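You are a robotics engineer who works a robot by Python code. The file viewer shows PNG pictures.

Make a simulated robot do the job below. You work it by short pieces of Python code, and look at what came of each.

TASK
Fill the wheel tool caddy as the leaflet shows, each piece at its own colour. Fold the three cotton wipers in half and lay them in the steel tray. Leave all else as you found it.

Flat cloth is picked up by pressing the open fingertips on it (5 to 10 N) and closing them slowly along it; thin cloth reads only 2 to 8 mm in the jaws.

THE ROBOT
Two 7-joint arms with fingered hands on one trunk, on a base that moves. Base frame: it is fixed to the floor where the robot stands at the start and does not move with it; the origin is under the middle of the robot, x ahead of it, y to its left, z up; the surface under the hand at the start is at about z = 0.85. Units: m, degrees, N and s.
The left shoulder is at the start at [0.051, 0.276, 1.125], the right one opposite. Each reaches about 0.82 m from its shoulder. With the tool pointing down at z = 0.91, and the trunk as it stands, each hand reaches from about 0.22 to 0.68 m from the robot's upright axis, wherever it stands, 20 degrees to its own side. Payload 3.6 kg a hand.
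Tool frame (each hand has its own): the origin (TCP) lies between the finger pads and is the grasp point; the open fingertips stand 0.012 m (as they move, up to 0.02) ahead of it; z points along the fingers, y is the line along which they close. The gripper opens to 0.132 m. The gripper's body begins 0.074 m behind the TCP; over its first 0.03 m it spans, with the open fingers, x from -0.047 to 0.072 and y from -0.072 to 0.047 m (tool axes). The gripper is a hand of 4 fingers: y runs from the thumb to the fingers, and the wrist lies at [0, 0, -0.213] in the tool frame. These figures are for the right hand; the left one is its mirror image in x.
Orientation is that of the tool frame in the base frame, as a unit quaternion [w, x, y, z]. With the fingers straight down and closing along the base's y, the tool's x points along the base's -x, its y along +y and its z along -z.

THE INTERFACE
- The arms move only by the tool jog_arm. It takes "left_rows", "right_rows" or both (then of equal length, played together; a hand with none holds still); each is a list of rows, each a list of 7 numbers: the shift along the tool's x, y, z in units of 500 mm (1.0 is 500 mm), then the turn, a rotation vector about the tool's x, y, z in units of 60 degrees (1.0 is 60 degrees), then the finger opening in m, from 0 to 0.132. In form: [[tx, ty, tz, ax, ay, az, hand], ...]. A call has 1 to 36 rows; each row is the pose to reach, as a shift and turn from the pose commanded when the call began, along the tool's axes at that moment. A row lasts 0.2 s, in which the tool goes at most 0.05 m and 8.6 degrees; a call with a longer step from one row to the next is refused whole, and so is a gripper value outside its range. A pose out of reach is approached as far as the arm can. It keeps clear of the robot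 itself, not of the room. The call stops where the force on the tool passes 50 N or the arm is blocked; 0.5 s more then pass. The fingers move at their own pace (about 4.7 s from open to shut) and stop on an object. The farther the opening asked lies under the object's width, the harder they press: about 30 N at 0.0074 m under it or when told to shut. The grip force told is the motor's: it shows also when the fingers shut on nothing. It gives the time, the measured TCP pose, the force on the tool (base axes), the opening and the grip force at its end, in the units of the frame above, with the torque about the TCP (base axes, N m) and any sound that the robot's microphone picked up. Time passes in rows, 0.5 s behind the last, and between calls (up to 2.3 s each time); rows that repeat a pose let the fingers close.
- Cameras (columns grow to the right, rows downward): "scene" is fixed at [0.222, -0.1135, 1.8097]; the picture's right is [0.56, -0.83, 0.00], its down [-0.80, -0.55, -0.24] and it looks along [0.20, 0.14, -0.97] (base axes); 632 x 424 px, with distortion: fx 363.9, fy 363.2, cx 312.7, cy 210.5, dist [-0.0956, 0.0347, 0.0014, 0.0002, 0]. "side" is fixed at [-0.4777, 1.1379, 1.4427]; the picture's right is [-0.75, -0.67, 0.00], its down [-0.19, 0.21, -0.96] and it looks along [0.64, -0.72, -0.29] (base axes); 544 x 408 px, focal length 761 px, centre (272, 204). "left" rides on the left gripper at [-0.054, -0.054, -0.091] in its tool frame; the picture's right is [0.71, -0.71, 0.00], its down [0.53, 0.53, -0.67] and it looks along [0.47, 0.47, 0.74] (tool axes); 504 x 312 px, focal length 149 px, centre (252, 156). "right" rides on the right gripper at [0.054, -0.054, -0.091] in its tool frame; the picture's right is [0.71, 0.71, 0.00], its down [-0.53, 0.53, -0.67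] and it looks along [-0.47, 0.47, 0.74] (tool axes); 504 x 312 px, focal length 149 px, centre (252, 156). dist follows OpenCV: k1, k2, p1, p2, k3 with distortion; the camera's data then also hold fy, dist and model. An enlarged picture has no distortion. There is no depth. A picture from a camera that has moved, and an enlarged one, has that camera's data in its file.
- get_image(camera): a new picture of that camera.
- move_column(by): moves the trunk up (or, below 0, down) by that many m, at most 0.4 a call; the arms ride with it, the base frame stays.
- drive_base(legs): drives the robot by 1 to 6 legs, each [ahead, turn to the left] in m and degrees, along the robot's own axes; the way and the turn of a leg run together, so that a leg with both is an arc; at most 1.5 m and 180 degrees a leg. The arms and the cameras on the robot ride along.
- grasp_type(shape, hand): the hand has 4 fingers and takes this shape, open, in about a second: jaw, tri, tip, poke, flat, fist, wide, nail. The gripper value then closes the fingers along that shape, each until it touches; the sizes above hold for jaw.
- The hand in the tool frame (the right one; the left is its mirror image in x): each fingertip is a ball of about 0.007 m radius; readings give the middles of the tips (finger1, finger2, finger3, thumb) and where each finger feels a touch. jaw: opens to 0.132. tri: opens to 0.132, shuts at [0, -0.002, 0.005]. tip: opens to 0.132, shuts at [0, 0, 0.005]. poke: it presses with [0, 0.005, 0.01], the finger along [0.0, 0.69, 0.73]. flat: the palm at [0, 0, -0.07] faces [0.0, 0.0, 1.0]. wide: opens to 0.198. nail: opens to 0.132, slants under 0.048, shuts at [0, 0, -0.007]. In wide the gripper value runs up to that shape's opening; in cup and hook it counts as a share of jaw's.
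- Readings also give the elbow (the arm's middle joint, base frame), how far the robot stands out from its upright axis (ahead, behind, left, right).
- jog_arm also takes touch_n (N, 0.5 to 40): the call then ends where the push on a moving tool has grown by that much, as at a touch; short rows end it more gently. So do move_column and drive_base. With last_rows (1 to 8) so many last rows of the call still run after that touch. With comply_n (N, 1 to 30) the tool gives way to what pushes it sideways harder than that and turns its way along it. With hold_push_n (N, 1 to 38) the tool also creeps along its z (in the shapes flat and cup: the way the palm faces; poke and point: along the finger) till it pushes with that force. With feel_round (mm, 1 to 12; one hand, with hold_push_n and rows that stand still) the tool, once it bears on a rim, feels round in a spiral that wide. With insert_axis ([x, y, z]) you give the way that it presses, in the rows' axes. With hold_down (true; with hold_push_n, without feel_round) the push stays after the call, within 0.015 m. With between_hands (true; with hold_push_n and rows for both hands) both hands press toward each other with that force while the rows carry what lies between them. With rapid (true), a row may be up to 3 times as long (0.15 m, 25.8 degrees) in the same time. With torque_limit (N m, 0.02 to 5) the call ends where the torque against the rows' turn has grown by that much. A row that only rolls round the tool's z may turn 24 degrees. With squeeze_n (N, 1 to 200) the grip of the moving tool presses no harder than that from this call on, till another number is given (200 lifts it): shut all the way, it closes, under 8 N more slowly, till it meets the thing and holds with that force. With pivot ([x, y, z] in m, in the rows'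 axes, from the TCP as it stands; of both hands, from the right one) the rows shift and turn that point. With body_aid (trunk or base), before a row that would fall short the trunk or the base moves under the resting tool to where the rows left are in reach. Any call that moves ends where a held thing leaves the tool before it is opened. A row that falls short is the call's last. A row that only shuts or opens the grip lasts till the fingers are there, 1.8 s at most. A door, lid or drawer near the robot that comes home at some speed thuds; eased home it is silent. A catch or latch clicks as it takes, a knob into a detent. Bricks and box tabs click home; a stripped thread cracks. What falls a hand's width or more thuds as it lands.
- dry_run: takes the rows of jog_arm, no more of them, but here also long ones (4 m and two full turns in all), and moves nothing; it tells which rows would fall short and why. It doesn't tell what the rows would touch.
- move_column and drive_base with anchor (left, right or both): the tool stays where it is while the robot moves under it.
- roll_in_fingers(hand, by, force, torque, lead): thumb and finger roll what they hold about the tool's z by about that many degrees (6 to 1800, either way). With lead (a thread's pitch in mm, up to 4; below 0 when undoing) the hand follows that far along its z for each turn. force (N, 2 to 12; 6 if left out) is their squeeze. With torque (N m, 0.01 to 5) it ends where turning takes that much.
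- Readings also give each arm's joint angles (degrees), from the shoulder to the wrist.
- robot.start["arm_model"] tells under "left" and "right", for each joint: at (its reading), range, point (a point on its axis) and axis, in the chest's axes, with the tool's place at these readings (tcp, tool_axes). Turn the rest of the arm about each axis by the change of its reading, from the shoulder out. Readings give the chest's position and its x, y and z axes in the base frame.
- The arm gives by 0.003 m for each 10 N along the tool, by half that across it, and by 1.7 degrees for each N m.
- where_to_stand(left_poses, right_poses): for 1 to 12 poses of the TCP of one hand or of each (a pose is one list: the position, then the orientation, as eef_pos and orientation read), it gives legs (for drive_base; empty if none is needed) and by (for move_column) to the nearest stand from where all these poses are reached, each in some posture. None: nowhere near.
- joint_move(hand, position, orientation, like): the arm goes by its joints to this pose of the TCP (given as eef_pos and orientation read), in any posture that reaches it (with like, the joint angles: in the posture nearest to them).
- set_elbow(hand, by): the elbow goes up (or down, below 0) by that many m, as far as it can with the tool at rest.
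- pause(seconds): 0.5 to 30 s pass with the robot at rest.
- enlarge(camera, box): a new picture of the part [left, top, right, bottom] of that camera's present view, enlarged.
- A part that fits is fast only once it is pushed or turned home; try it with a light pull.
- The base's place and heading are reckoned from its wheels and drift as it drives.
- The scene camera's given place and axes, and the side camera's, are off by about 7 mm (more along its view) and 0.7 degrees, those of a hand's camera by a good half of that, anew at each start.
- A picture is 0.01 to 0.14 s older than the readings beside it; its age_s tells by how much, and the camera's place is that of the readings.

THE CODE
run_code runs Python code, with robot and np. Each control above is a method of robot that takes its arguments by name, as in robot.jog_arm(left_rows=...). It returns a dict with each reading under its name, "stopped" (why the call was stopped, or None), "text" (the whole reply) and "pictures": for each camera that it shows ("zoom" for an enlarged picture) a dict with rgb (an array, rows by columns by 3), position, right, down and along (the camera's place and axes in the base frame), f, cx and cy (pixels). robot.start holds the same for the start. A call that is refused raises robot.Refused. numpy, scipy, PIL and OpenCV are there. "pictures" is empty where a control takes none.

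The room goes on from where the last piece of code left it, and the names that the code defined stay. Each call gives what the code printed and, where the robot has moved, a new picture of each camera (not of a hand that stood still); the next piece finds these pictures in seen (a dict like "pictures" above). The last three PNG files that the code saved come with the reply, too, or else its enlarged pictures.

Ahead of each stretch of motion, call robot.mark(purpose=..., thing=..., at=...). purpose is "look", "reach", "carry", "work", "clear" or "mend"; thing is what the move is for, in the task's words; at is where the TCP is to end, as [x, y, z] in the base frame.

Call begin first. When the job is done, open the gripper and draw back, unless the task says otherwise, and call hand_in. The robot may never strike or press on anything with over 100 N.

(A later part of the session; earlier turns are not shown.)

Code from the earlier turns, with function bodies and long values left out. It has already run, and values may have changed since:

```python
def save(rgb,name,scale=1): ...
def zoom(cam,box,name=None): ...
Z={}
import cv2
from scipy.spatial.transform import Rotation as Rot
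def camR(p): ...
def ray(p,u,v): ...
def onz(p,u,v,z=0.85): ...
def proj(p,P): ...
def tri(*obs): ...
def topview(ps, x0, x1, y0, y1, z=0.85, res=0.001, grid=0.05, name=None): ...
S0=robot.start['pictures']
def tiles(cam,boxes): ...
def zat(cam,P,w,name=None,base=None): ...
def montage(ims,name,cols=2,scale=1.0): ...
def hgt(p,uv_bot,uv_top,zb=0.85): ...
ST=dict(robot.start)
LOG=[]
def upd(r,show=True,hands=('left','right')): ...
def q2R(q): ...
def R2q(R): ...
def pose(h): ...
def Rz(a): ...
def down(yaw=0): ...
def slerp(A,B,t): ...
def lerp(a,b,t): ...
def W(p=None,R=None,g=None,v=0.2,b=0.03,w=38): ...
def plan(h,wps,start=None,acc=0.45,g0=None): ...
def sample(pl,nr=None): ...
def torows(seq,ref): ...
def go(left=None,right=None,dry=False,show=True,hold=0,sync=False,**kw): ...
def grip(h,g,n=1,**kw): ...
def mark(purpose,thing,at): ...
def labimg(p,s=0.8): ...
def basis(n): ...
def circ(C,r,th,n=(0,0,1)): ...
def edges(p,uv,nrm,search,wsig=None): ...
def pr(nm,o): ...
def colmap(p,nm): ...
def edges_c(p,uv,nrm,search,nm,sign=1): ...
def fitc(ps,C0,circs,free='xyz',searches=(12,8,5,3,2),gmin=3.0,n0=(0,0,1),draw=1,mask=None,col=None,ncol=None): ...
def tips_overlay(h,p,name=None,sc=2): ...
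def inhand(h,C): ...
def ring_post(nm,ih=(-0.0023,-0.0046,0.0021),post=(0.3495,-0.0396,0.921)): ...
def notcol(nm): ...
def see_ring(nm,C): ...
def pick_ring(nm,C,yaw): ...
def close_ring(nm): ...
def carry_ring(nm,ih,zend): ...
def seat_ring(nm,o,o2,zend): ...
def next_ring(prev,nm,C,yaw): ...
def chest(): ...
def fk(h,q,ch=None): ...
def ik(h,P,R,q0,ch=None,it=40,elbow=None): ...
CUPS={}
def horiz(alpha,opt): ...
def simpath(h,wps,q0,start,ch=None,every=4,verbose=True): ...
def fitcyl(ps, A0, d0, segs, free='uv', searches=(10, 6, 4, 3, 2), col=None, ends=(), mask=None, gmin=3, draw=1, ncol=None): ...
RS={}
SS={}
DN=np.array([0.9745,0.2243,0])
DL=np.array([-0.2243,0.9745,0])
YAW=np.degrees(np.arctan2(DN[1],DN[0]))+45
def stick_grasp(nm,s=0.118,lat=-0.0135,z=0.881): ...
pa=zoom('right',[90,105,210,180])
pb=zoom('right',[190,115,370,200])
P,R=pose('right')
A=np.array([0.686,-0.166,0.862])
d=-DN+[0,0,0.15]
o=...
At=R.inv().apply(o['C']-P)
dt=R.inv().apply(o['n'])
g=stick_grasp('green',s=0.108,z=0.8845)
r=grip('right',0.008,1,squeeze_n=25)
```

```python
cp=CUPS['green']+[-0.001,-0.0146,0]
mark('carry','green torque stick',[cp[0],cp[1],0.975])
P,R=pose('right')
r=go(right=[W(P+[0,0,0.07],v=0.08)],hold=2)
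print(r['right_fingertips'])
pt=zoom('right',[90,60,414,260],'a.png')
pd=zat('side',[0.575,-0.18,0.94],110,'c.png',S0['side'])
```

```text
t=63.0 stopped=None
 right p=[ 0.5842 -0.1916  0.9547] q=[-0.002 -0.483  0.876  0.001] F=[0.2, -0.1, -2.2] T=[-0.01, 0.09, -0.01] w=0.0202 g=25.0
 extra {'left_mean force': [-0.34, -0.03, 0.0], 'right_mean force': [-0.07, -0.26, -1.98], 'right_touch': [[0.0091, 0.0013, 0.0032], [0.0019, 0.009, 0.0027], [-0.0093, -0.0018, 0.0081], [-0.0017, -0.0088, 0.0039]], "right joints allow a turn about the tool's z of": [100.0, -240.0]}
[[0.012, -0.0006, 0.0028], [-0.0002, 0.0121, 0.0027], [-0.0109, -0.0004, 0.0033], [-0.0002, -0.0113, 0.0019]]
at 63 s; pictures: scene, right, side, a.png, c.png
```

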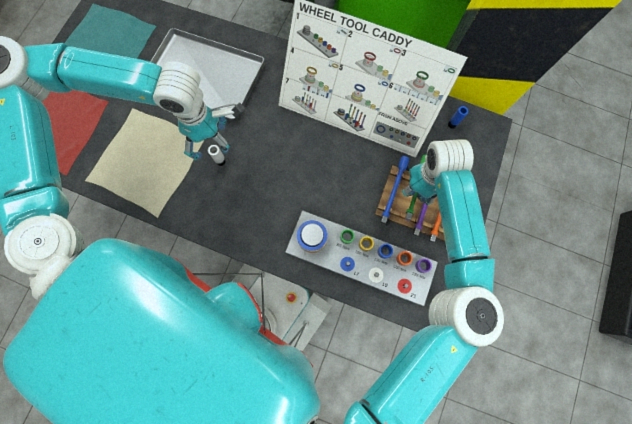

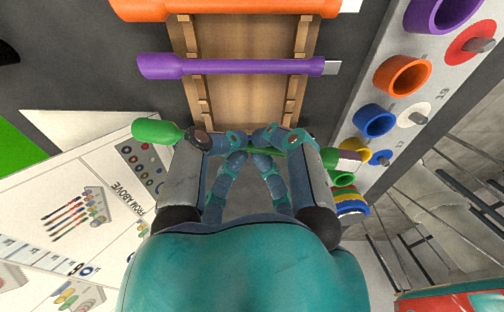

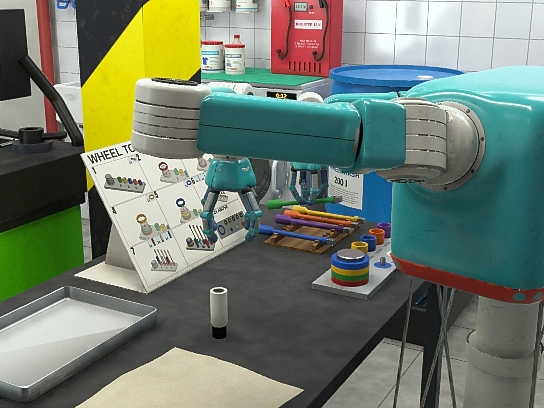

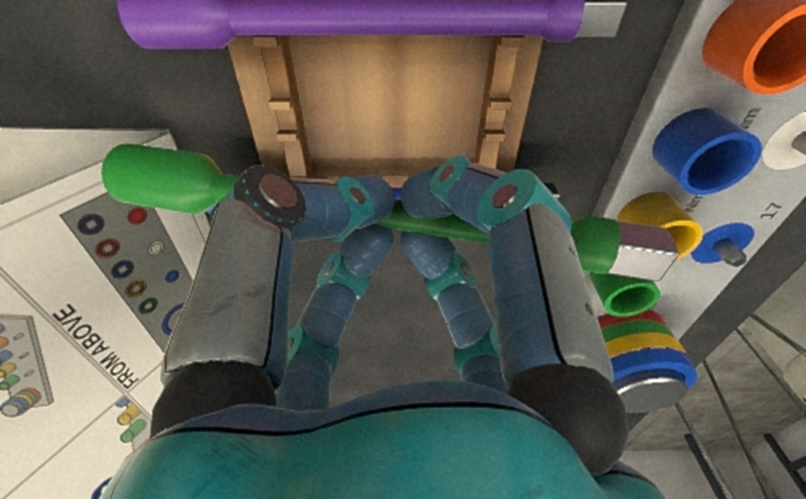

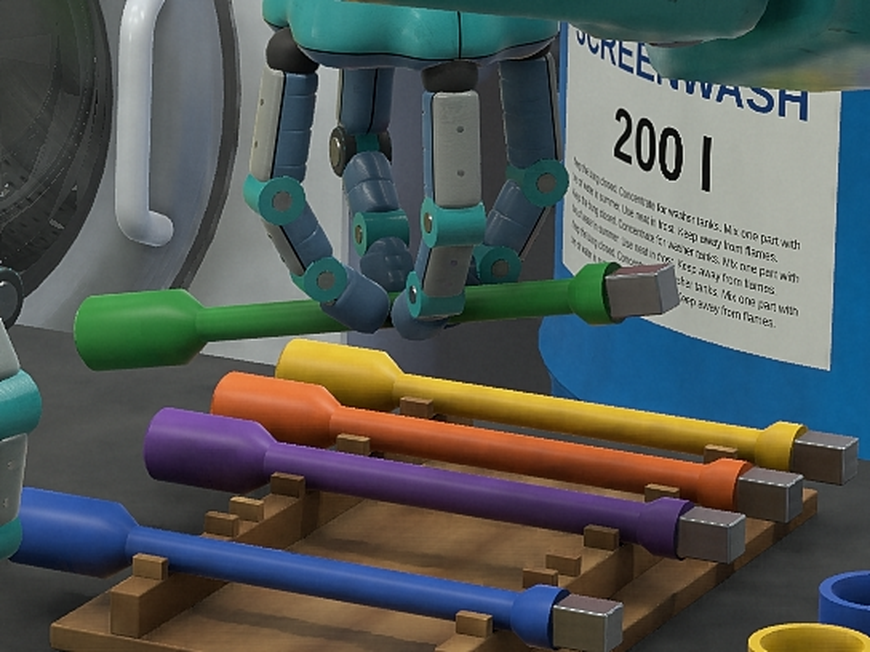

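```python
p=zat('scene',[0.63,-0.31,0.876],100,None,S0['scene'])
for nm in('yellow',):
    o=fitcyl(p,SS[nm]['C'],SS[nm]['n'],[(0.003,0.03,0.012),(0.065,0.14,RS[nm])],'usar',col=nm,ends=[(0,0.012,-1)],searches=(6,4,3,2));pr(nm,o)
    ss=np.arange(-0.005,0.21,0.00025);ww=np.arange(-0.02,0.02,0.00025)
    G=o['C']+ss[None,:,None]*o['n']+ww[:,None,None]*DL
    uv=proj(p,G).astype(np.float32);im=cv2.remap(np.ascontiguousarray(p['rgb']),uv[...,0],uv[...,1],cv2.INTER_CUBIC)
    for s in np.arange(0,0.21,0.01): c=int((s+0.005)/0.00025);cv2.line(im,(c,0),(c,12 if round(s*100)%5 else 25),(255,255,255),1)
    save(im,'a.png',2)
    m=cv2.remap(colmap(p,nm).astype(np.float32),uv[...,0],uv[...,1],cv2.INTER_LINEAR)>45
    print([(round(s,3),round(m[:,i].sum()*0.000125,4)) for i,s in enumerate(ss) if i%8==4])
pd=zat('side',[0.575,-0.18,0.94],110,'c.png',S0['side'])
```

```text
Traceback (most recent call last):
  File "code38", line 4, in <module>
    o=fitcyl(p,SS[nm]['C'],SS[nm]['n'],[(0.003,0.03,0.012),(0.065,0.14,RS[nm])],'usar',col=nm,ends=[(0,0.012,-1)],searches=(6,4,3,2));pr(nm,o)
  File "code29", line 38, in fitcyl
    x[idx]=least_squares(res,x[idx],loss='cauchy',f_scale=max(0.5,s/4),x_scale=0.001).x
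           ~~~~~~~~~~~~~^^^^^^^^^^^^^^^^^^^^^^^^^^^^^^^^^^^^^^^^^^^^^^^^^^^^^^^^^^^^^
  File "code29", line 37, in res
    return np.concatenate([np.einsum('ij,ij->i',proj(p,pts(xx,p,it)[0])-e,nr) for p,it,e,nr in obs])
           ~~~~~~~~~~~~~~^^^^^^^^^^^^^^^^^^^^^^^^^^^^^^^^^^^^^^^^^^^^^^^^^^^^^^^^^^^^^^^^^^^^^^^^^^^
ValueError: need at least one array to concatenate
at 63 s; pictures: 172_zoom.png
```

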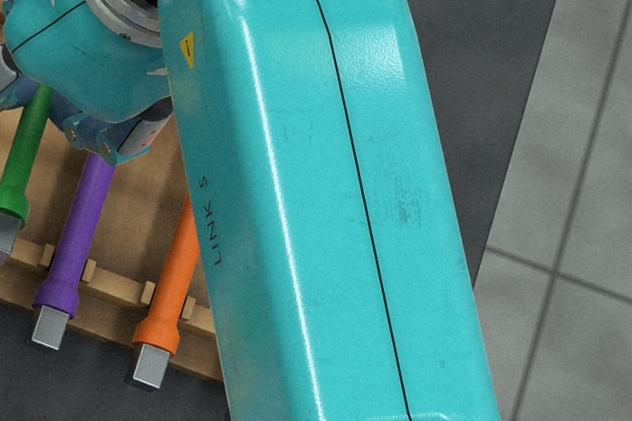

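```python
p=Z['sticks']
for nm in('purple',):
    o=SS[nm]
    ss=np.arange(-0.005,0.21,0.00025);ww=np.arange(-0.02,0.02,0.00025)
    G=o['C']+ss[None,:,None]*o['n']+ww[:,None,None]*DL
    uv=proj(p,G).astype(np.float32);im=cv2.remap(np.ascontiguousarray(p['rgb']),uv[...,0],uv[...,1],cv2.INTER_CUBIC)
    for s in np.arange(0,0.21,0.01): c=int((s+0.005)/0.00025);cv2.line(im,(c,0),(c,12 if round(s*100)%5 else 25),(255,255,255),1)
    save(im,'a.png',2)
    m=cv2.remap(colmap(p,nm).astype(np.float32),uv[...,0],uv[...,1],cv2.INTER_LINEAR)>25
    print([(round(float(s),3),round(float(m[:,i].sum()*0.000125),4)) for i,s in enumerate(ss) if i%8==4])
pd=zat('side',[0.575,-0.18,0.94],110,'c.png',S0['side'])
pa=zoom('right',[120,100,210,156]);pb=zoom('right',[300,125,390,185])
montage([pa,pb],'b.png',2,1.7)
```

```text
[(-0.004, 0.0091), (-0.002, 0.0111), (0.0, 0.0118), (0.002, 0.0119), (0.004, 0.0121), (0.006, 0.012), (0.008, 0.0119), (0.01, 0.012), (0.012, 0.012), (0.014, 0.012), (0.016, 0.0121), (0.018, 0.0121), (0.02, 0.0124), (0.022, 0.0123), (0.024, 0.0123), (0.026, 0.0123), (0.028, 0.0123), (0.03, 0.012), (0.032, 0.0108), (0.034, 0.0091), (0.036, 0.0077), (0.038, 0.0067), (0.04, 0.0064), (0.042, 0.0063), (0.044, 0.0063), (0.046, 0.0063), (0.048, 0.0065), (0.05, 0.0066), (0.052, 0.0064), (0.054, 0.0065), (0.056, 0.0067), (0.058, 0.0066), (0.06, 0.0066), (0.062, 0.0065), (0.064, 0.0064), (0.066, 0.0063), (0.068, 0.0064), (0.07, 0.0064), (0.072, 0.0063), (0.074, 0.0063), (0.076, 0.0061), (0.078, 0.0061), (0.08, 0.0063), (0.082, 0.0064), (0.084, 0.0061), (0.086, 0.006), (0.088, 0.0061), (0.09, 0.0061), (0.092, 0.0061), (0.094, 0.006), (0.096, 0.0061), (0.098, 0.0061), (0.1, 0.006), (0.102, 0.0061), (0.104, 0.006), (0.106, 0.006), (0.108, 0.006), (0.11, 0.006), (0.112, 0.0063),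 (0.114, 0.0061), (0.116, 0.0063), (0.118, 0.0061), (0.12, 0.006), (0.122, 0.006), (0.124, 0.0061), (0.126, 0.0061), (0.128, 0.0061), (0.13, 0.0061), (0.132, 0.006), (0.134, 0.0061), (0.136, 0.0061), (0.138, 0.0061), (0.14, 0.0063), (0.142, 0.0063), (0.144, 0.0063), (0.146, 0.0063), (0.148, 0.0063), (0.15, 0.0061), (0.152, 0.0063), (0.154, 0.0064), (0.156, 0.0064), (0.158, 0.0065), (0.16, 0.0066), (0.162, 0.0065), (0.164, 0.0067), (0.166, 0.0071), (0.168, 0.0081), (0.17, 0.0088), (0.172, 0.0089), (0.174, 0.0089), (0.176, 0.0089), (0.178, 0.0013), (0.18, 0.0), (0.182, 0.0), (0.184, 0.0), (0.186, 0.0), (0.188, 0.0), (0.19, 0.0), (0.192, 0.0), (0.194, 0.0), (0.196, 0.0), (0.198, 0.0), (0.2, 0.0), (0.202, 0.0), (0.204, 0.0), (0.206, 0.0), (0.208, 0.0)]
at 63 s; pictures: a.png, c.png, b.png
```

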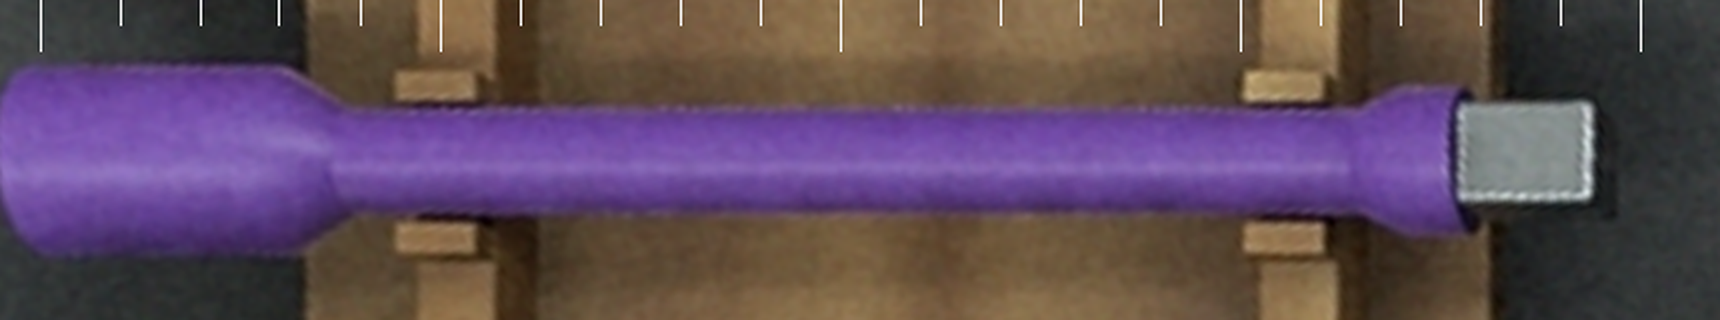

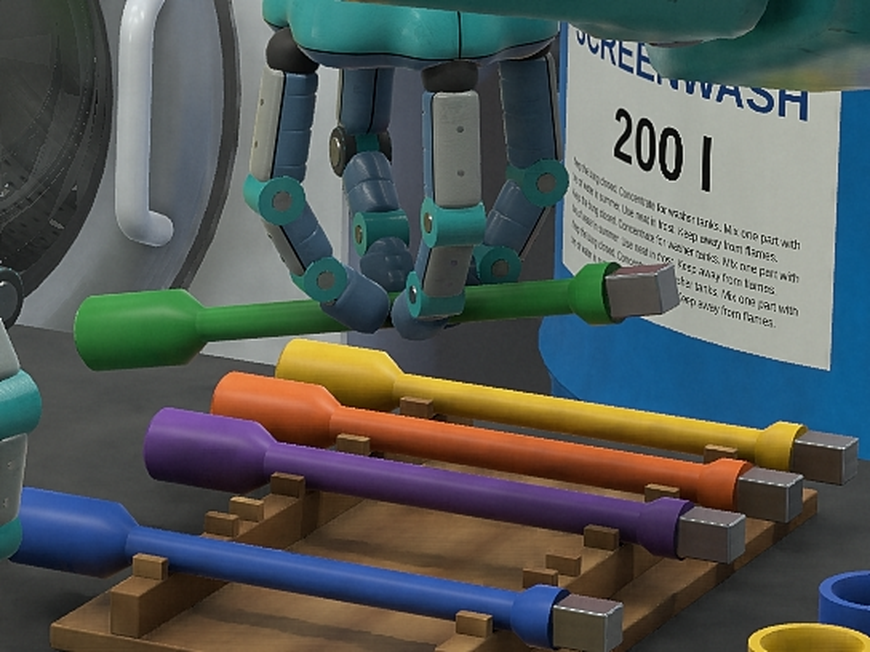

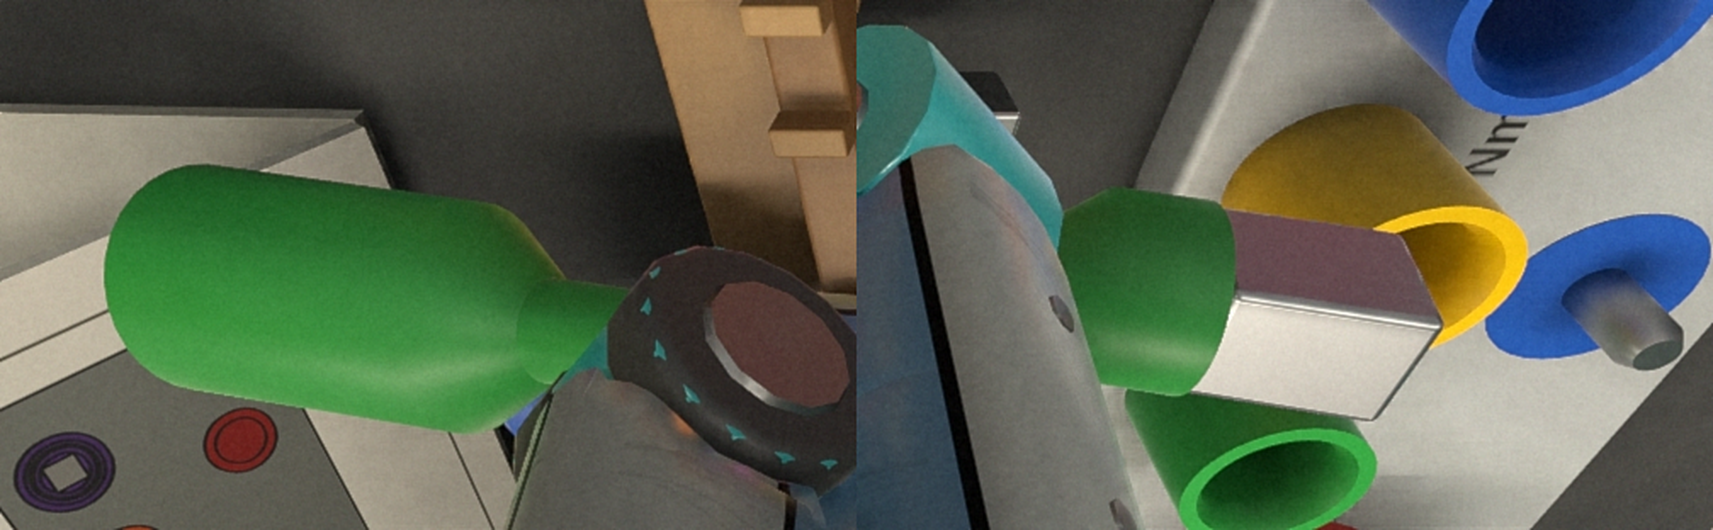

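```python
def stick_in_hand(nm,At,dt,name='a.png',free='uvsab'):
    P,R=pose('right');base=robot.get_image(camera='right')['pictures']['right']
    A=P+R.apply(At);d=R.apply(dt)
    ps=[zat('right',A+d*0.02,96,None,base),zat('right',A+d*0.105,96,None,base),zat('right',A+d*0.172,96,None,base)]
    o=fitcyl(ps,A,d,[(0.04,0.162,RS[nm]),(0.003,0.029,0.012),(0.171,0.177,0.009)],free,col=nm,ends=[(0,0.012,-1),(0.178,0.009,1)],searches=(30,20,14,10,6,4,3,2));pr(nm,o)
    At=R.inv().apply(o['C']-P);dt=R.inv().apply(o['n'])
    e=np.array([1,1,0])/2**.5;c=np.array([1,-1,0])/2**.5;s0=-(At@e)/(dt@e);X=At+dt*s0
    print(' in hand end',At,'dir',dt,'s0 %.4f lat %.4f z %.4f'%(s0,X@c,X[2]),'pitch %.1f yaw %.1f'%(np.degrees(np.arcsin(-dt[2])),np.degrees(np.arcsin(dt@c))))
    if name: montage([p.get('_ov',p['rgb']) for p in ps],name,3,1.2)
    return At,dt,o
t=np.radians(12);dt=np.array([np.cos(t)/2**.5,np.cos(t)/2**.5,-np.sin(t)]);At=np.array([-0.002,0.002,0.006])-0.113*dt
At,dt,o=stick_in_hand('green',At,dt)
os_=fitcyl(pd,o['C']+[0.0,0.012,-0.004],o['n'],[(0.04,0.162,RS['green']),(0.003,0.029,0.012),(0.171,0.177,0.009)],'vsb',col='green',ends=[(0,0.012,-1),(0.178,0.009,1)],searches=(40,30,20,14,10,6,4,3,2));pr('side',os_)
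save(pd['_ov'],'b.png',1.5)
```

```text
green [ 0.6889 -0.1646  0.9177] dr 0.0000 n [-0.9502 -0.205   0.2348] 108 / 183 0.53
 in hand end [-0.0787 -0.0743  0.0365] dir [ 0.6811  0.695  -0.2305] s0 0.1112 lat -0.0043 z 0.0108 pitch 13.3 yaw -0.6
side [ 0.6834 -0.1538  0.9215] dr 0.0000 n [-0.9547 -0.2059  0.2149] 211 / 256 0.27
at 63 s; pictures: a.png, b.png
```

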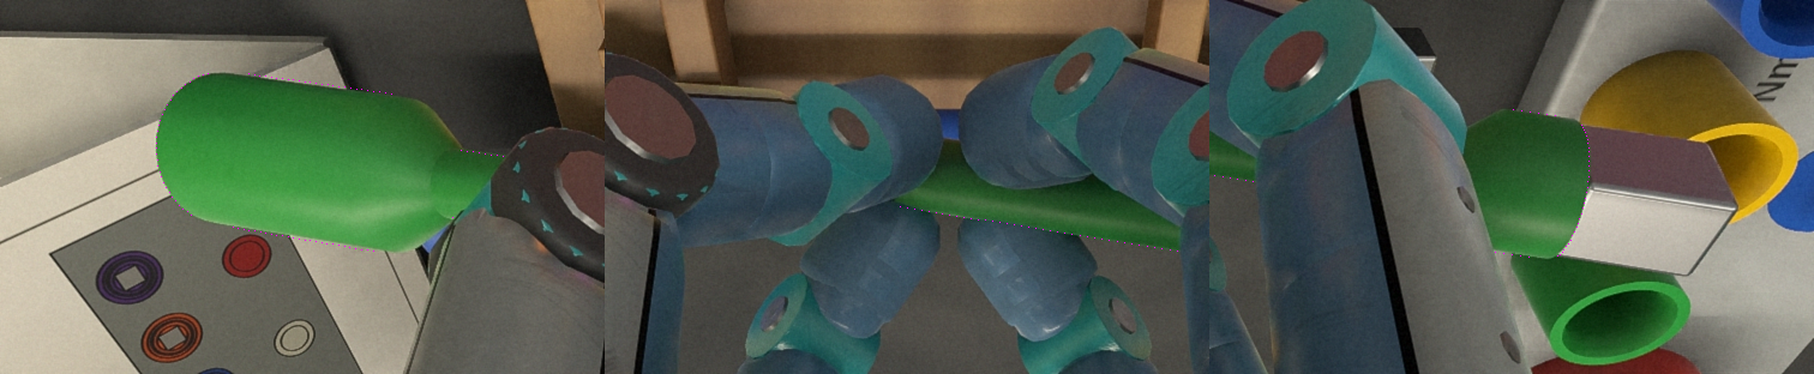

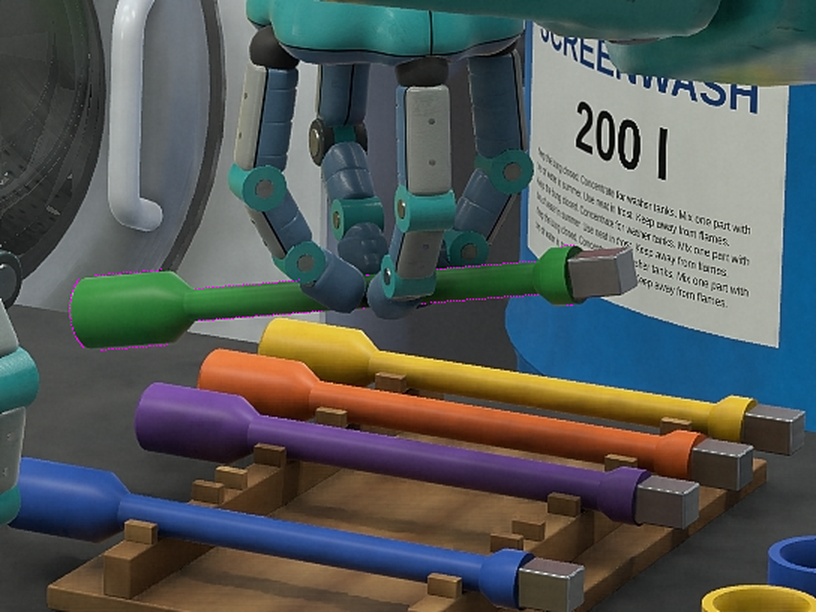

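```python
ECAM={'right':np.array([0.0041,-0.0016,-0.006]),'left':np.array([0.0038,0.0016,0.0])}
def fixcam(cam,p):
    if cam in ECAM: p['position']=np.array(p['position'])+pose(cam)[1].apply(ECAM[cam])
    return p
def zoom(cam,box,name=None):
    p=fixcam(cam,robot.enlarge(camera=cam,box=box)['pictures']['zoom'])
    if name: save(p['rgb'],name,1.6)
    return p
def snap(cam): return fixcam(cam,robot.get_image(camera=cam)['pictures'][cam])
def zat(cam,P,w,name=None,base=None):
    p=base if base is not None else snap(cam)
    h_,w_=p['rgb'].shape[:2]
    u,v=proj(p,P); hh=w*h_/w_
    u=min(max(u,w/2),w_-w/2); v=min(max(v,hh/2),h_-hh/2)
    return zoom(cam,[int(round(u-w/2)),int(round(v-hh/2)),int(round(u+w/2)),int(round(v+hh/2))],name)
def stick_in_hand(nm,At,dt,name='a.png',free='uvsab'):
    P,R=pose('right');base=snap('right')
    A=P+R.apply(At);d=R.apply(dt)
    ps=[zat('right',A+d*0.02,96,None,base),zat('right',A+d*0.1,96,None,base),zat('right',A+d*0.172,110,None,base)]
    o=fitcyl(ps,A,d,[(0.04,0.162,RS[nm]),(0.003,0.029,0.012),(0.171,0.177,0.009)],free,col=nm,ends=[(0,0.012,-1),(0.178,0.009,1)],searches=(30,20,14,10,6,4,3,2));pr(nm,o)
    At=R.inv().apply(o['C']-P);dt=R.inv().apply(o['n'])
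    e=np.array([1,1,0])/2**.5;c=np.array([1,-1,0])/2**.5;s0=-(At@e)/(dt@e);X=At+dt*s0
    print(' in hand end',At,'dir',dt,'s0 %.4f lat %.4f z %.4f'%(s0,X@c,X[2]),'pitch %.1f yaw %.1f'%(np.degrees(np.arcsin(-dt[2])),np.degrees(np.arcsin(dt@c))))
    if name: montage([p.get('_ov',p['rgb']) for p in ps],name,3,1.2)
    return At,dt,o
At=At+ECAM['right']
def upright(alpha,dt):
    R=horiz(alpha,'B');a=R.apply(dt);ax=np.cross(a,[0,0,1]);s=np.linalg.norm(ax)
    return Rot.from_rotvec(ax/max(s,1e-9)*np.arctan2(s,a[2]))*R
CUP={nm:np.array([*(C[:2]+[-0.001,-0.0146]),0.8935]) for nm,C in CUPS.items()}
def segd(a,b,c,d,n=25):
    A=a+(b-a)*np.linspace(0,1,n)[:,None];B=c+(d-c)*np.linspace(0,1,n)[:,None]
    return np.linalg.norm(A[:,None]-B[None],axis=-1).min()
OBST={'redsock':(np.array([0.377,-0.408,0.85]),np.array([0.377,-0.408,0.925]),0.016)}
def clearance(h,wps,held=None,start=None,q0=None,obst=None,ch=None):
    s=sample(plan(h,wps,start=start));q=np.array(ST[h+'_joint angles'] if q0 is None else q0,float);res={};zmin=9;sg=1 if h=='right' else -1
    for i,(P,R,g) in enumerate(s):
        q,e,pts=ik(h,P,R,q,ch)
        if e>0.002: print('row',i,'ik err',e,np.round(q))
        parts={'fore':(pts[3],pts[5],0.05),'upper':(pts[1],pts[3],0.055),'body':(P+R.apply([0,0,-0.11]),pts[5],0.048),'cam':(P+R.apply([sg*0.04,-0.04,-0.12]),P+R.apply([sg*0.054,-0.054,-0.091]),0.018)}
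        rt=g/2+0.007
        for k,v in enumerate(([1,0],[0,1],[-1,0],[0,-1])):
            v=np.array(v);kn=P+R.apply([*(v*(0.033+0.45*rt)),-0.032])
            parts['f%d'%k]=(P+R.apply([*(v*rt),0.005]),kn,0.011);parts['p%d'%k]=(P+R.apply([*(v*0.036),-0.075]),kn,0.011)
        if held is not None:
            a=P+R.apply(held[0]);parts['held']=(a,P+R.apply(held[1]),held[2]);zmin=min(zmin,a[2])
        for on,(c,d,r2) in (obst or OBST).items():
            for pn,(a,b,r1) in parts.items():
                dd=segd(a,b,c,d)-r1-r2
                if on not in res or dd<res[on][0]: res[on]=(round(float(dd),3),pn,i)
    print(len(s),'rows; held zmin %.3f'%zmin,res,'q end',np.round(q),'elbow',pts[3]);return q
def carry_wps(nm,alpha,At,dt,zend=0.908):
    P,R=pose('right');Rg=upright(alpha,dt);E=np.array([*CUP[nm][:2],zend]);T=E-Rg.apply(At)
    return [W(P+(T-P)*[0.25,0.25,0]+[0,0,1.015-P[2]],slerp(R,Rg,0.3),b=0.08),W(T+[0.015,0,0.025],slerp(R,Rg,0.93),b=0.03),W(T,Rg,v=0.1)]
wps=carry_wps('green',90,At,dt)
clearance('right',wps,(At,At+dt*0.195,0.012))
r=go(right=wps,dry=True)
```

```text
18 rows; held zmin 0.908 {'redsock': (0.08, 'fore', 17)} q end [ 25.  48. -31. 106. -59.  54. 156.] elbow [ 0.1702 -0.4919  1.0413]
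18 rows: every row is in reach
right fingertips at the last pose, as now bent (base frame): [[0.395, -0.112, 1.025], [0.412, -0.112, 1.025], [0.412, -0.115, 1.009], [0.396, -0.116, 1.009]]
at 63 s; pictures: scene, side
```

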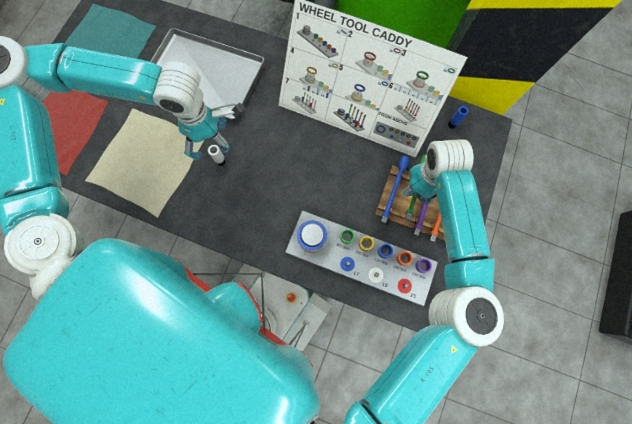

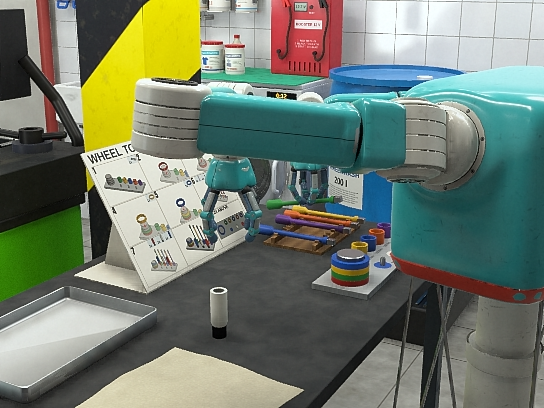

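```python
r=go(right=wps)
print(r['right_joint angles'],r['right_elbow'])
At,dt,o=stick_in_hand('green',At,dt)
CUPC=[(0,0.0175,'all'),(0,0.0144,'all'),(-0.028,0.0175,'near')]
pc=zat('right',CUP['green'],150,'b.png')
pd=zat('side',CUP['green']+[0,0.01,0.03],90,'c.png',S0['side'])
```

```text
t=67.8 stopped=None
 right p=[ 0.4042 -0.1162  1.0171] q=[-0.233  0.294  0.728  0.574] F=[0.2, -0.3, -2.0] T=[-0.02, 0.01, 0.02] w=0.0200 g=24.3
 extra {'right_touch': [[0.0088, 0.0023, 0.003], [0.0013, 0.0093, 0.0014], [-0.0088, -0.0027, 0.0077], [-0.0023, -0.0075, 0.0043]], "right joints allow a turn about the tool's z of": [110.0, -330.0]}
[25.6, 48.1, -31.3, 106.1, -59.0, 53.7, 155.4] [0.171, -0.493, 1.0428]
green [ 0.4062 -0.1093  0.9074] dr 0.0000 n [-0.0131  0.0081  0.9999] 136 / 154 0.22
 in hand end [-0.0746 -0.0741  0.0323] dir [ 0.6873  0.6908 -0.2247] s0 0.1079 lat -0.0006 z 0.0080 pitch 13.0 yaw -0.1
at 68 s; pictures: scene, right, side, a.png, b.png, c.png
```

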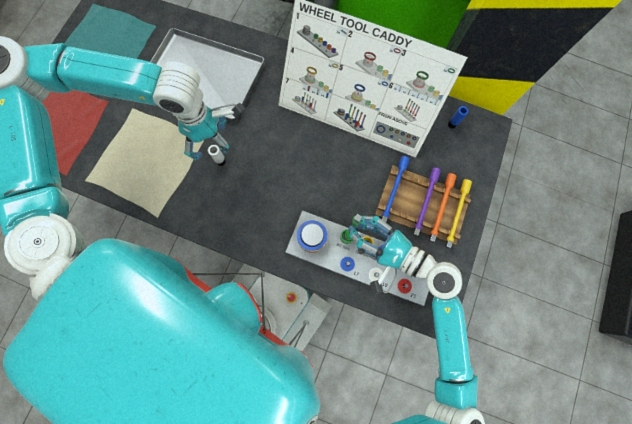

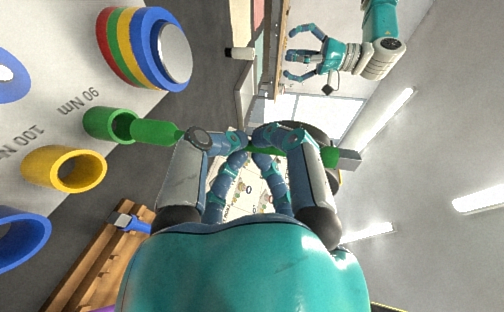

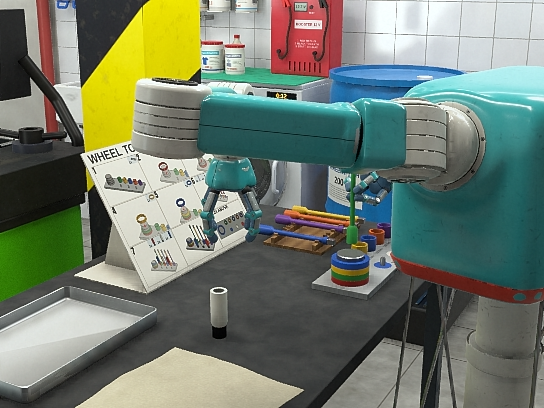

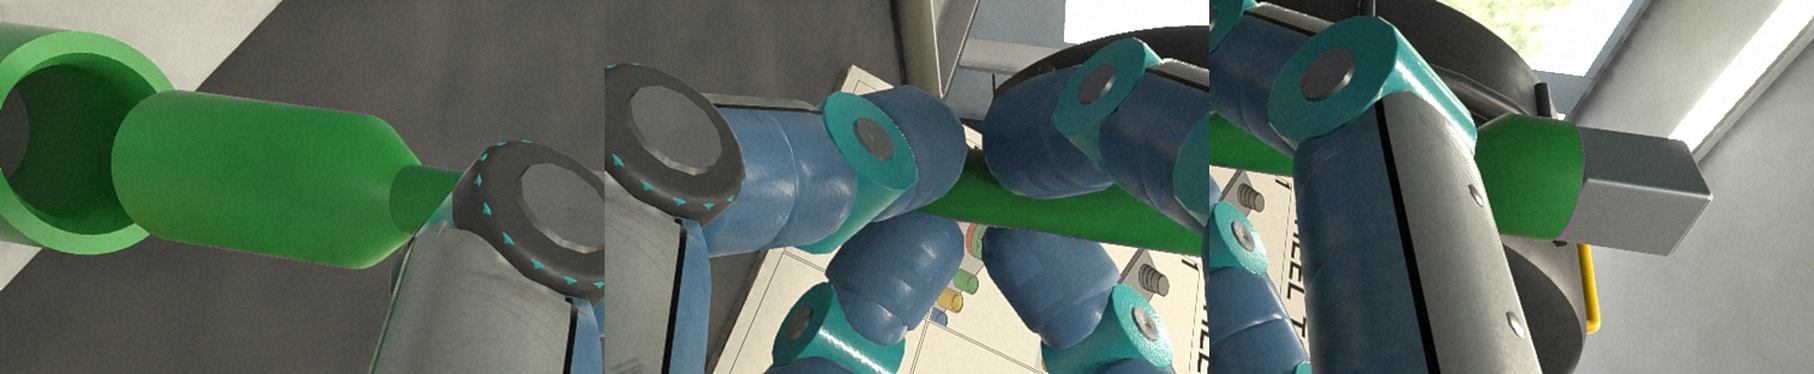

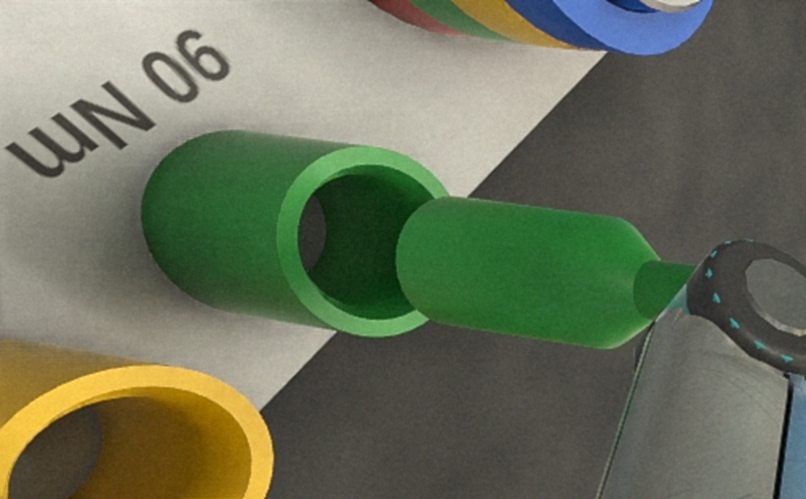

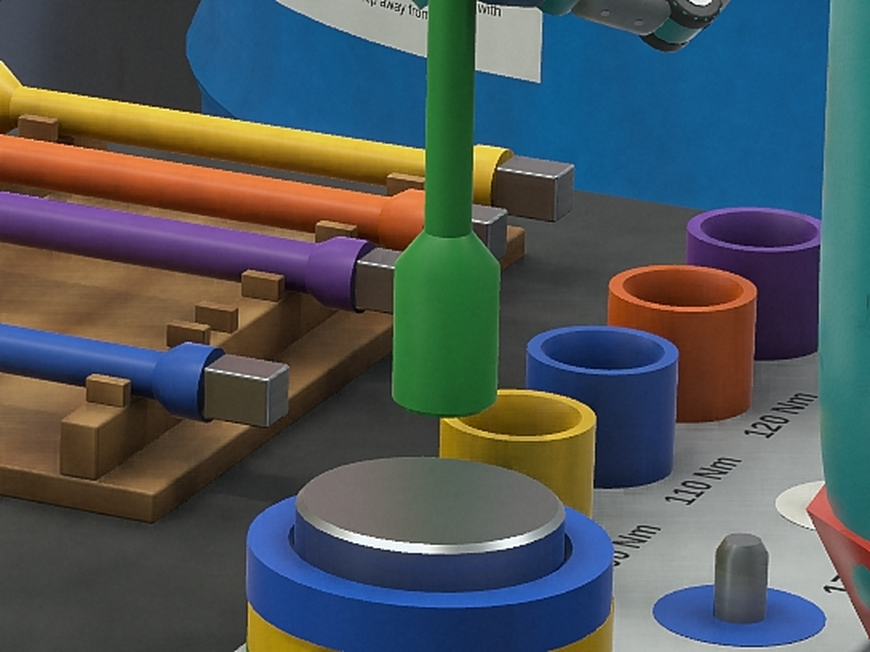

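```python
CUPC=[(0,0.0175,'all'),(-0.028,0.0175,'near')]
oc=fitc(pc,CUP['green'],CUPC,'xyz',searches=(16,12,8,5,3,2));pr('cup green',oc)
# side camera: calibrate a shift on the cups
sv={}
for nm in('yellow','blue','orange','purple'):
    C=CUP[nm]+[-0.004,0.016,-0.003]
    oo=fitc(pd,C,[(0,0.0175,'all')],'xy',searches=(25,16,12,8,5,3,2),col=nm);sv[nm]=proj(pd,oo['C']);print(nm,sv[nm],oo['inl'],oo['N'],oo['C']-CUP[nm])
os_=fitcyl(pd,o['C']+[0,0.016,-0.003],o['n'],[(0.04,0.09,RS['green']),(0.003,0.029,0.012)],'usa',col='green',ends=[(0,0.012,-1)],searches=(40,30,20,14,10,6,4,3,2));pr('side',os_);print(proj(pd,os_['C']))
save(pc['_ov'],'a.png',1.6);save(pd['_ov'],'b.png',1.6)
```

```text
cup green [ 0.3956 -0.1225  0.9123] dr 0.0000 n [0. 0. 1.] 29 / 76 1.25
yellow [345.376  262.2204] 28 68 [-0.0138  0.0178 -0.003 ]
blue [376.646  218.3736] 118 120 [-0.0064  0.0218 -0.003 ]
orange [426.5761 179.7546] 120 120 [-0.0064  0.0234 -0.003 ]
purple [474.8198 142.9214] 99 103 [-0.0068  0.0247 -0.003 ]
side [ 0.3963 -0.0932  0.9111] dr 0.0000 n [0.0093 0.0081 0.9999] 119 / 184 0.40
[277.6196 247.2613]
at 68 s; pictures: a.png, b.png
```

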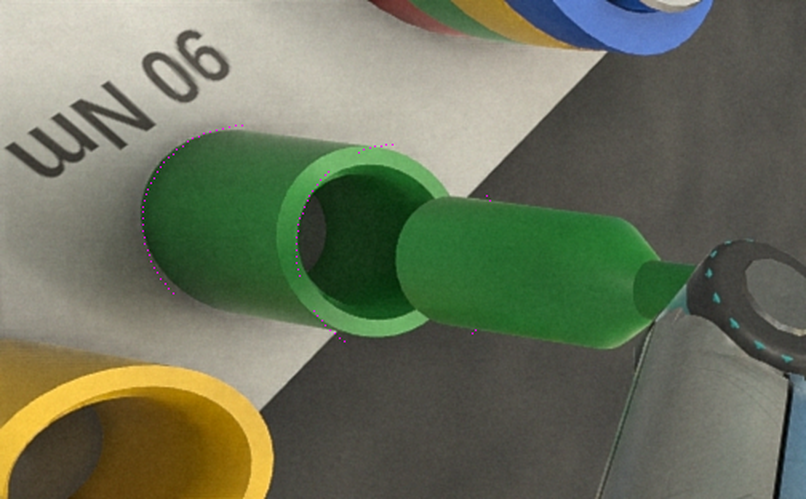

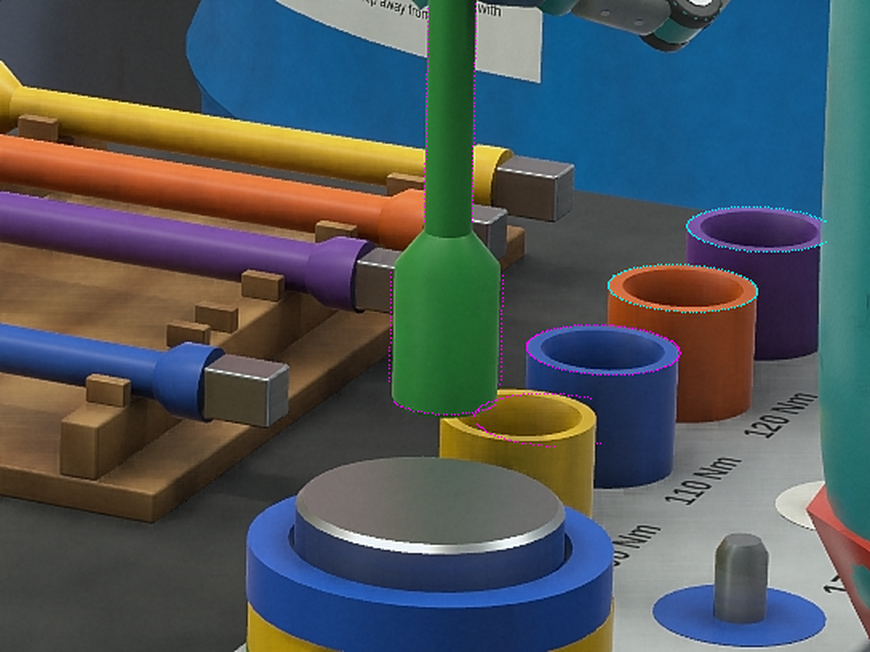

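```python
RT={}
for nm in SS:
    oo=fitcyl(Z['sticks'],SS[nm]['C'],SS[nm]['n'],[(0.003,0.025,0.012),(0.065,0.14,RS[nm])],'ur',searches=(3,2,2),draw=0);RT[nm]=0.012+oo['dr'];print(nm,RT[nm],RS[nm],oo['inl'],oo['N'])
pc.pop('_ov',None)
C0=onz(pc,367/1.6,241/1.6,0.8935);print(C0)
oc=fitc(pc,C0,[(0,0.0175,'all')],'xy',searches=(6,4,3,2),draw=0);pr('cup green',oc)
oc=fitc(pc,oc['C'],CUPC,'xyz',searches=(5,4,3,2));pr('cup green',oc)
pd.pop('_ov',None)
oo=fitcyl(pd,os_['C'],os_['n'],[(0.003,0.029,0.0115),(0.04,0.09,0.005)],'usar',ends=[(0,0.0115,-1)],searches=(4,3,2));pr('side',oo);print(proj(pd,oo['C']))
oy=fitc(pd,CUP['yellow']+[-0.0062,0.0204,-0.003],[(0,0.0175,'all')],'xy',searches=(4,3,2));print(oy['C']-CUP['yellow'],oy['inl'],proj(pd,oy['C']))
print('green cup predicted in side',proj(pd,CUP['green']+[-0.006,0.019,-0.003]),proj(pd,CUP['green']+[-0.006,0.019,0.013]))
save(pc['_ov'],'a.png',1.6);save(pd['_ov'],'b.png',1.6)
```

```text
blue 0.011662733872339768 0.005857426553315031 196 196
green 0.011576728686950205 0.005101498116798649 196 196
purple 0.011554057906476215 0.006331950455764354 196 196
orange 0.011611456588362799 0.006034607587577299 196 196
yellow 0.011616817162166867 0.0054697587503807306 196 196
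[ 0.3997 -0.1157  0.8935]
cup green [ 0.4006 -0.1149  0.8935] dr 0.0000 n [0. 0. 1.] 27 / 57 1.06
cup green [ 0.4037 -0.111   0.889 ] dr 0.0000 n [0. 0. 1.] 126 / 145 0.29
side [ 0.3963 -0.0932  0.9108] dr -0.0001 n [0.0086 0.0081 0.9999] 174 / 185 0.24
[277.5512 247.8732]
[-0.006   0.0204 -0.003 ] 90 [323.1936 259.1823]
green cup predicted in side [268.232  302.4339] [269.5851 259.2528]
at 68 s; pictures: a.png, b.png
```

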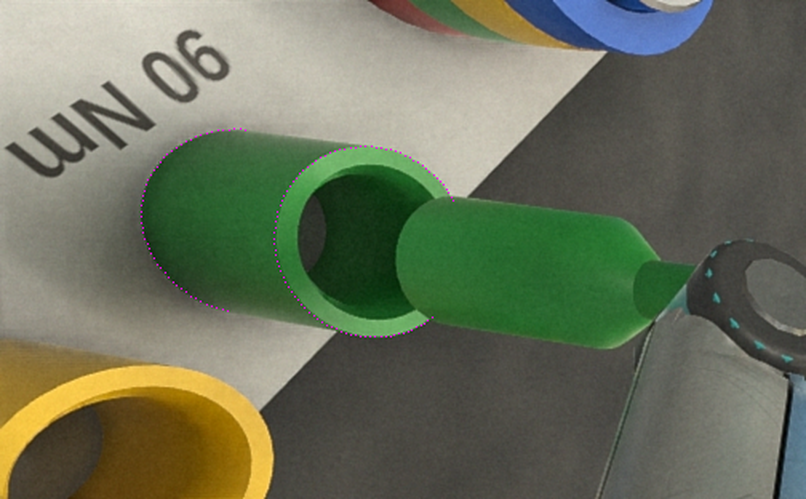

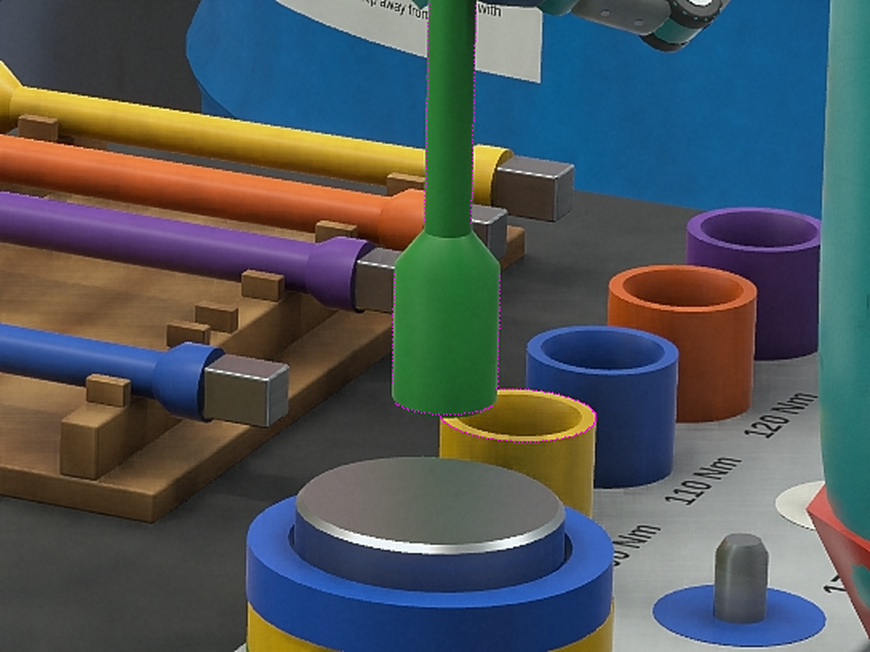

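```python
RS=dict(green=0.005,yellow=0.0054,blue=0.0058,orange=0.006,purple=0.0063)
def stick_in_hand(nm,At,dt,name='a.png',free='uvsab'):
    P,R=pose('right');base=snap('right')
    A=P+R.apply(At);d=R.apply(dt)
    ps=[zat('right',A+d*0.02,96,None,base),zat('right',A+d*0.1,96,None,base),zat('right',A+d*0.172,110,None,base)]
    o=fitcyl(ps,A,d,[(0.04,0.162,RS[nm]),(0.003,0.029,0.0115),(0.171,0.177,0.0088)],free,col=nm,ends=[(0,0.0115,-1),(0.178,0.0088,1)],searches=(30,20,14,10,6,4,3,2));pr(nm,o)
    At=R.inv().apply(o['C']-P);dt=R.inv().apply(o['n'])
    e=np.array([1,1,0])/2**.5;c=np.array([1,-1,0])/2**.5;s0=-(At@e)/(dt@e);X=At+dt*s0
    print(' in hand end',At,'dir',dt,'s0 %.4f lat %.4f z %.4f'%(s0,X@c,X[2]),'pitch %.1f yaw %.1f'%(np.degrees(np.arcsin(-dt[2])),np.degrees(np.arcsin(dt@c))))
    if name: montage([p.get('_ov',p['rgb']) for p in ps],name,3,1.2)
    return At,dt,o
SOFF=dict(green=[-0.006,0.019,-0.003],yellow=[-0.006,0.0204,-0.003],blue=[-0.0064,0.0218,-0.003],orange=[-0.0064,0.0234,-0.003],purple=[-0.0068,0.0247,-0.003])
def hz(v): v=np.array([v[0],v[1],0.]);return v/np.linalg.norm(v)
def cup_offset(nm,o,C0=None):
    pc=zat('right',CUP[nm],130)
    best=None
    for dd in ([0,0,-0.004],[0.003,0.003,-0.004],[-0.003,0.003,-0.004],[0.003,-0.003,-0.004],[-0.003,-0.003,-0.004],[0,0,0],[0,0,-0.008]):
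        oc=fitc(pc,CUP[nm]+dd,CUPC,'xyz',searches=(8,5,4,3,2),draw=0)
        if best is None or oc['inl']>best['inl']: best=oc
    oc=fitc(pc,best['C'],CUPC,'xyz',searches=(3,2));pr('cup',oc)
    l1=hz(oc['C']-pc['position']);n1=np.array([-l1[1],l1[0],0]);d1=oc['C']-o['C']
    pd=zat('side',CUP[nm]+[0,0.015,0.04],90,None,S0['side']);Cs=CUP[nm]+SOFF[nm]
    oo=fitcyl(pd,o['C']+SOFF[nm],[0,0,1],[(0.003,0.029,0.0115),(0.04,0.09,RS[nm])],'usa',col=nm,ends=[(0,0.0115,-1)],searches=(25,16,10,6,4,3,2));pr('side stick',oo)
    l2=hz(Cs-pd['position']);n2=np.array([-l2[1],l2[0],0]);d2=Cs-oo['C']
    d=np.linalg.solve(np.array([n1[:2],n2[:2]]),[n1@d1,n2@d2])
    print('right-only',d1,'side lateral %.4f (right says %.4f)'%(n2@d2,n2@d1),'combined',d,'side height %.4f'%(-d2[2]),'tilt side %.3f right %.3f'%(n2@oo['n'],n2@o['n']))
    montage([pc['_ov'],pd['_ov']],'b.png',2,1.5)
    nn=np.linalg.solve(np.array([n1[:2],n2[:2]]),[n1@o['n'],n2@oo['n']])
    return d,np.array([*nn,1]),oc
At,dt,o=stick_in_hand('green',At,dt)
d,nn,oc=cup_offset('green',o);print(nn)
```

```text
green [ 0.4026 -0.1137  0.9087] dr 0.0000 n [0.0208 0.0484 0.9986] 164 / 189 0.26
 in hand end [-0.0718 -0.0765  0.0276] dir [ 0.6686  0.7202 -0.1852] s0 0.1068 lat -0.0006 z 0.0078 pitch 10.7 yaw -2.1
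cup [ 0.4037 -0.111   0.889 ] dr 0.0000 n [0. 0. 1.] 116 / 145 0.32
side stick [ 0.3974 -0.0947  0.9101] dr 0.0000 n [0.0141 0.     0.9999] 173 / 185 0.28
right-only [ 0.0011  0.0027 -0.0197] side lateral 0.0026 (right says 0.0025) combined [0.0012 0.0028] side height 0.0196 tilt side 0.011 right 0.045
[-0.0012  0.0214  1.    ]
at 68 s; pictures: a.png, b.png
```

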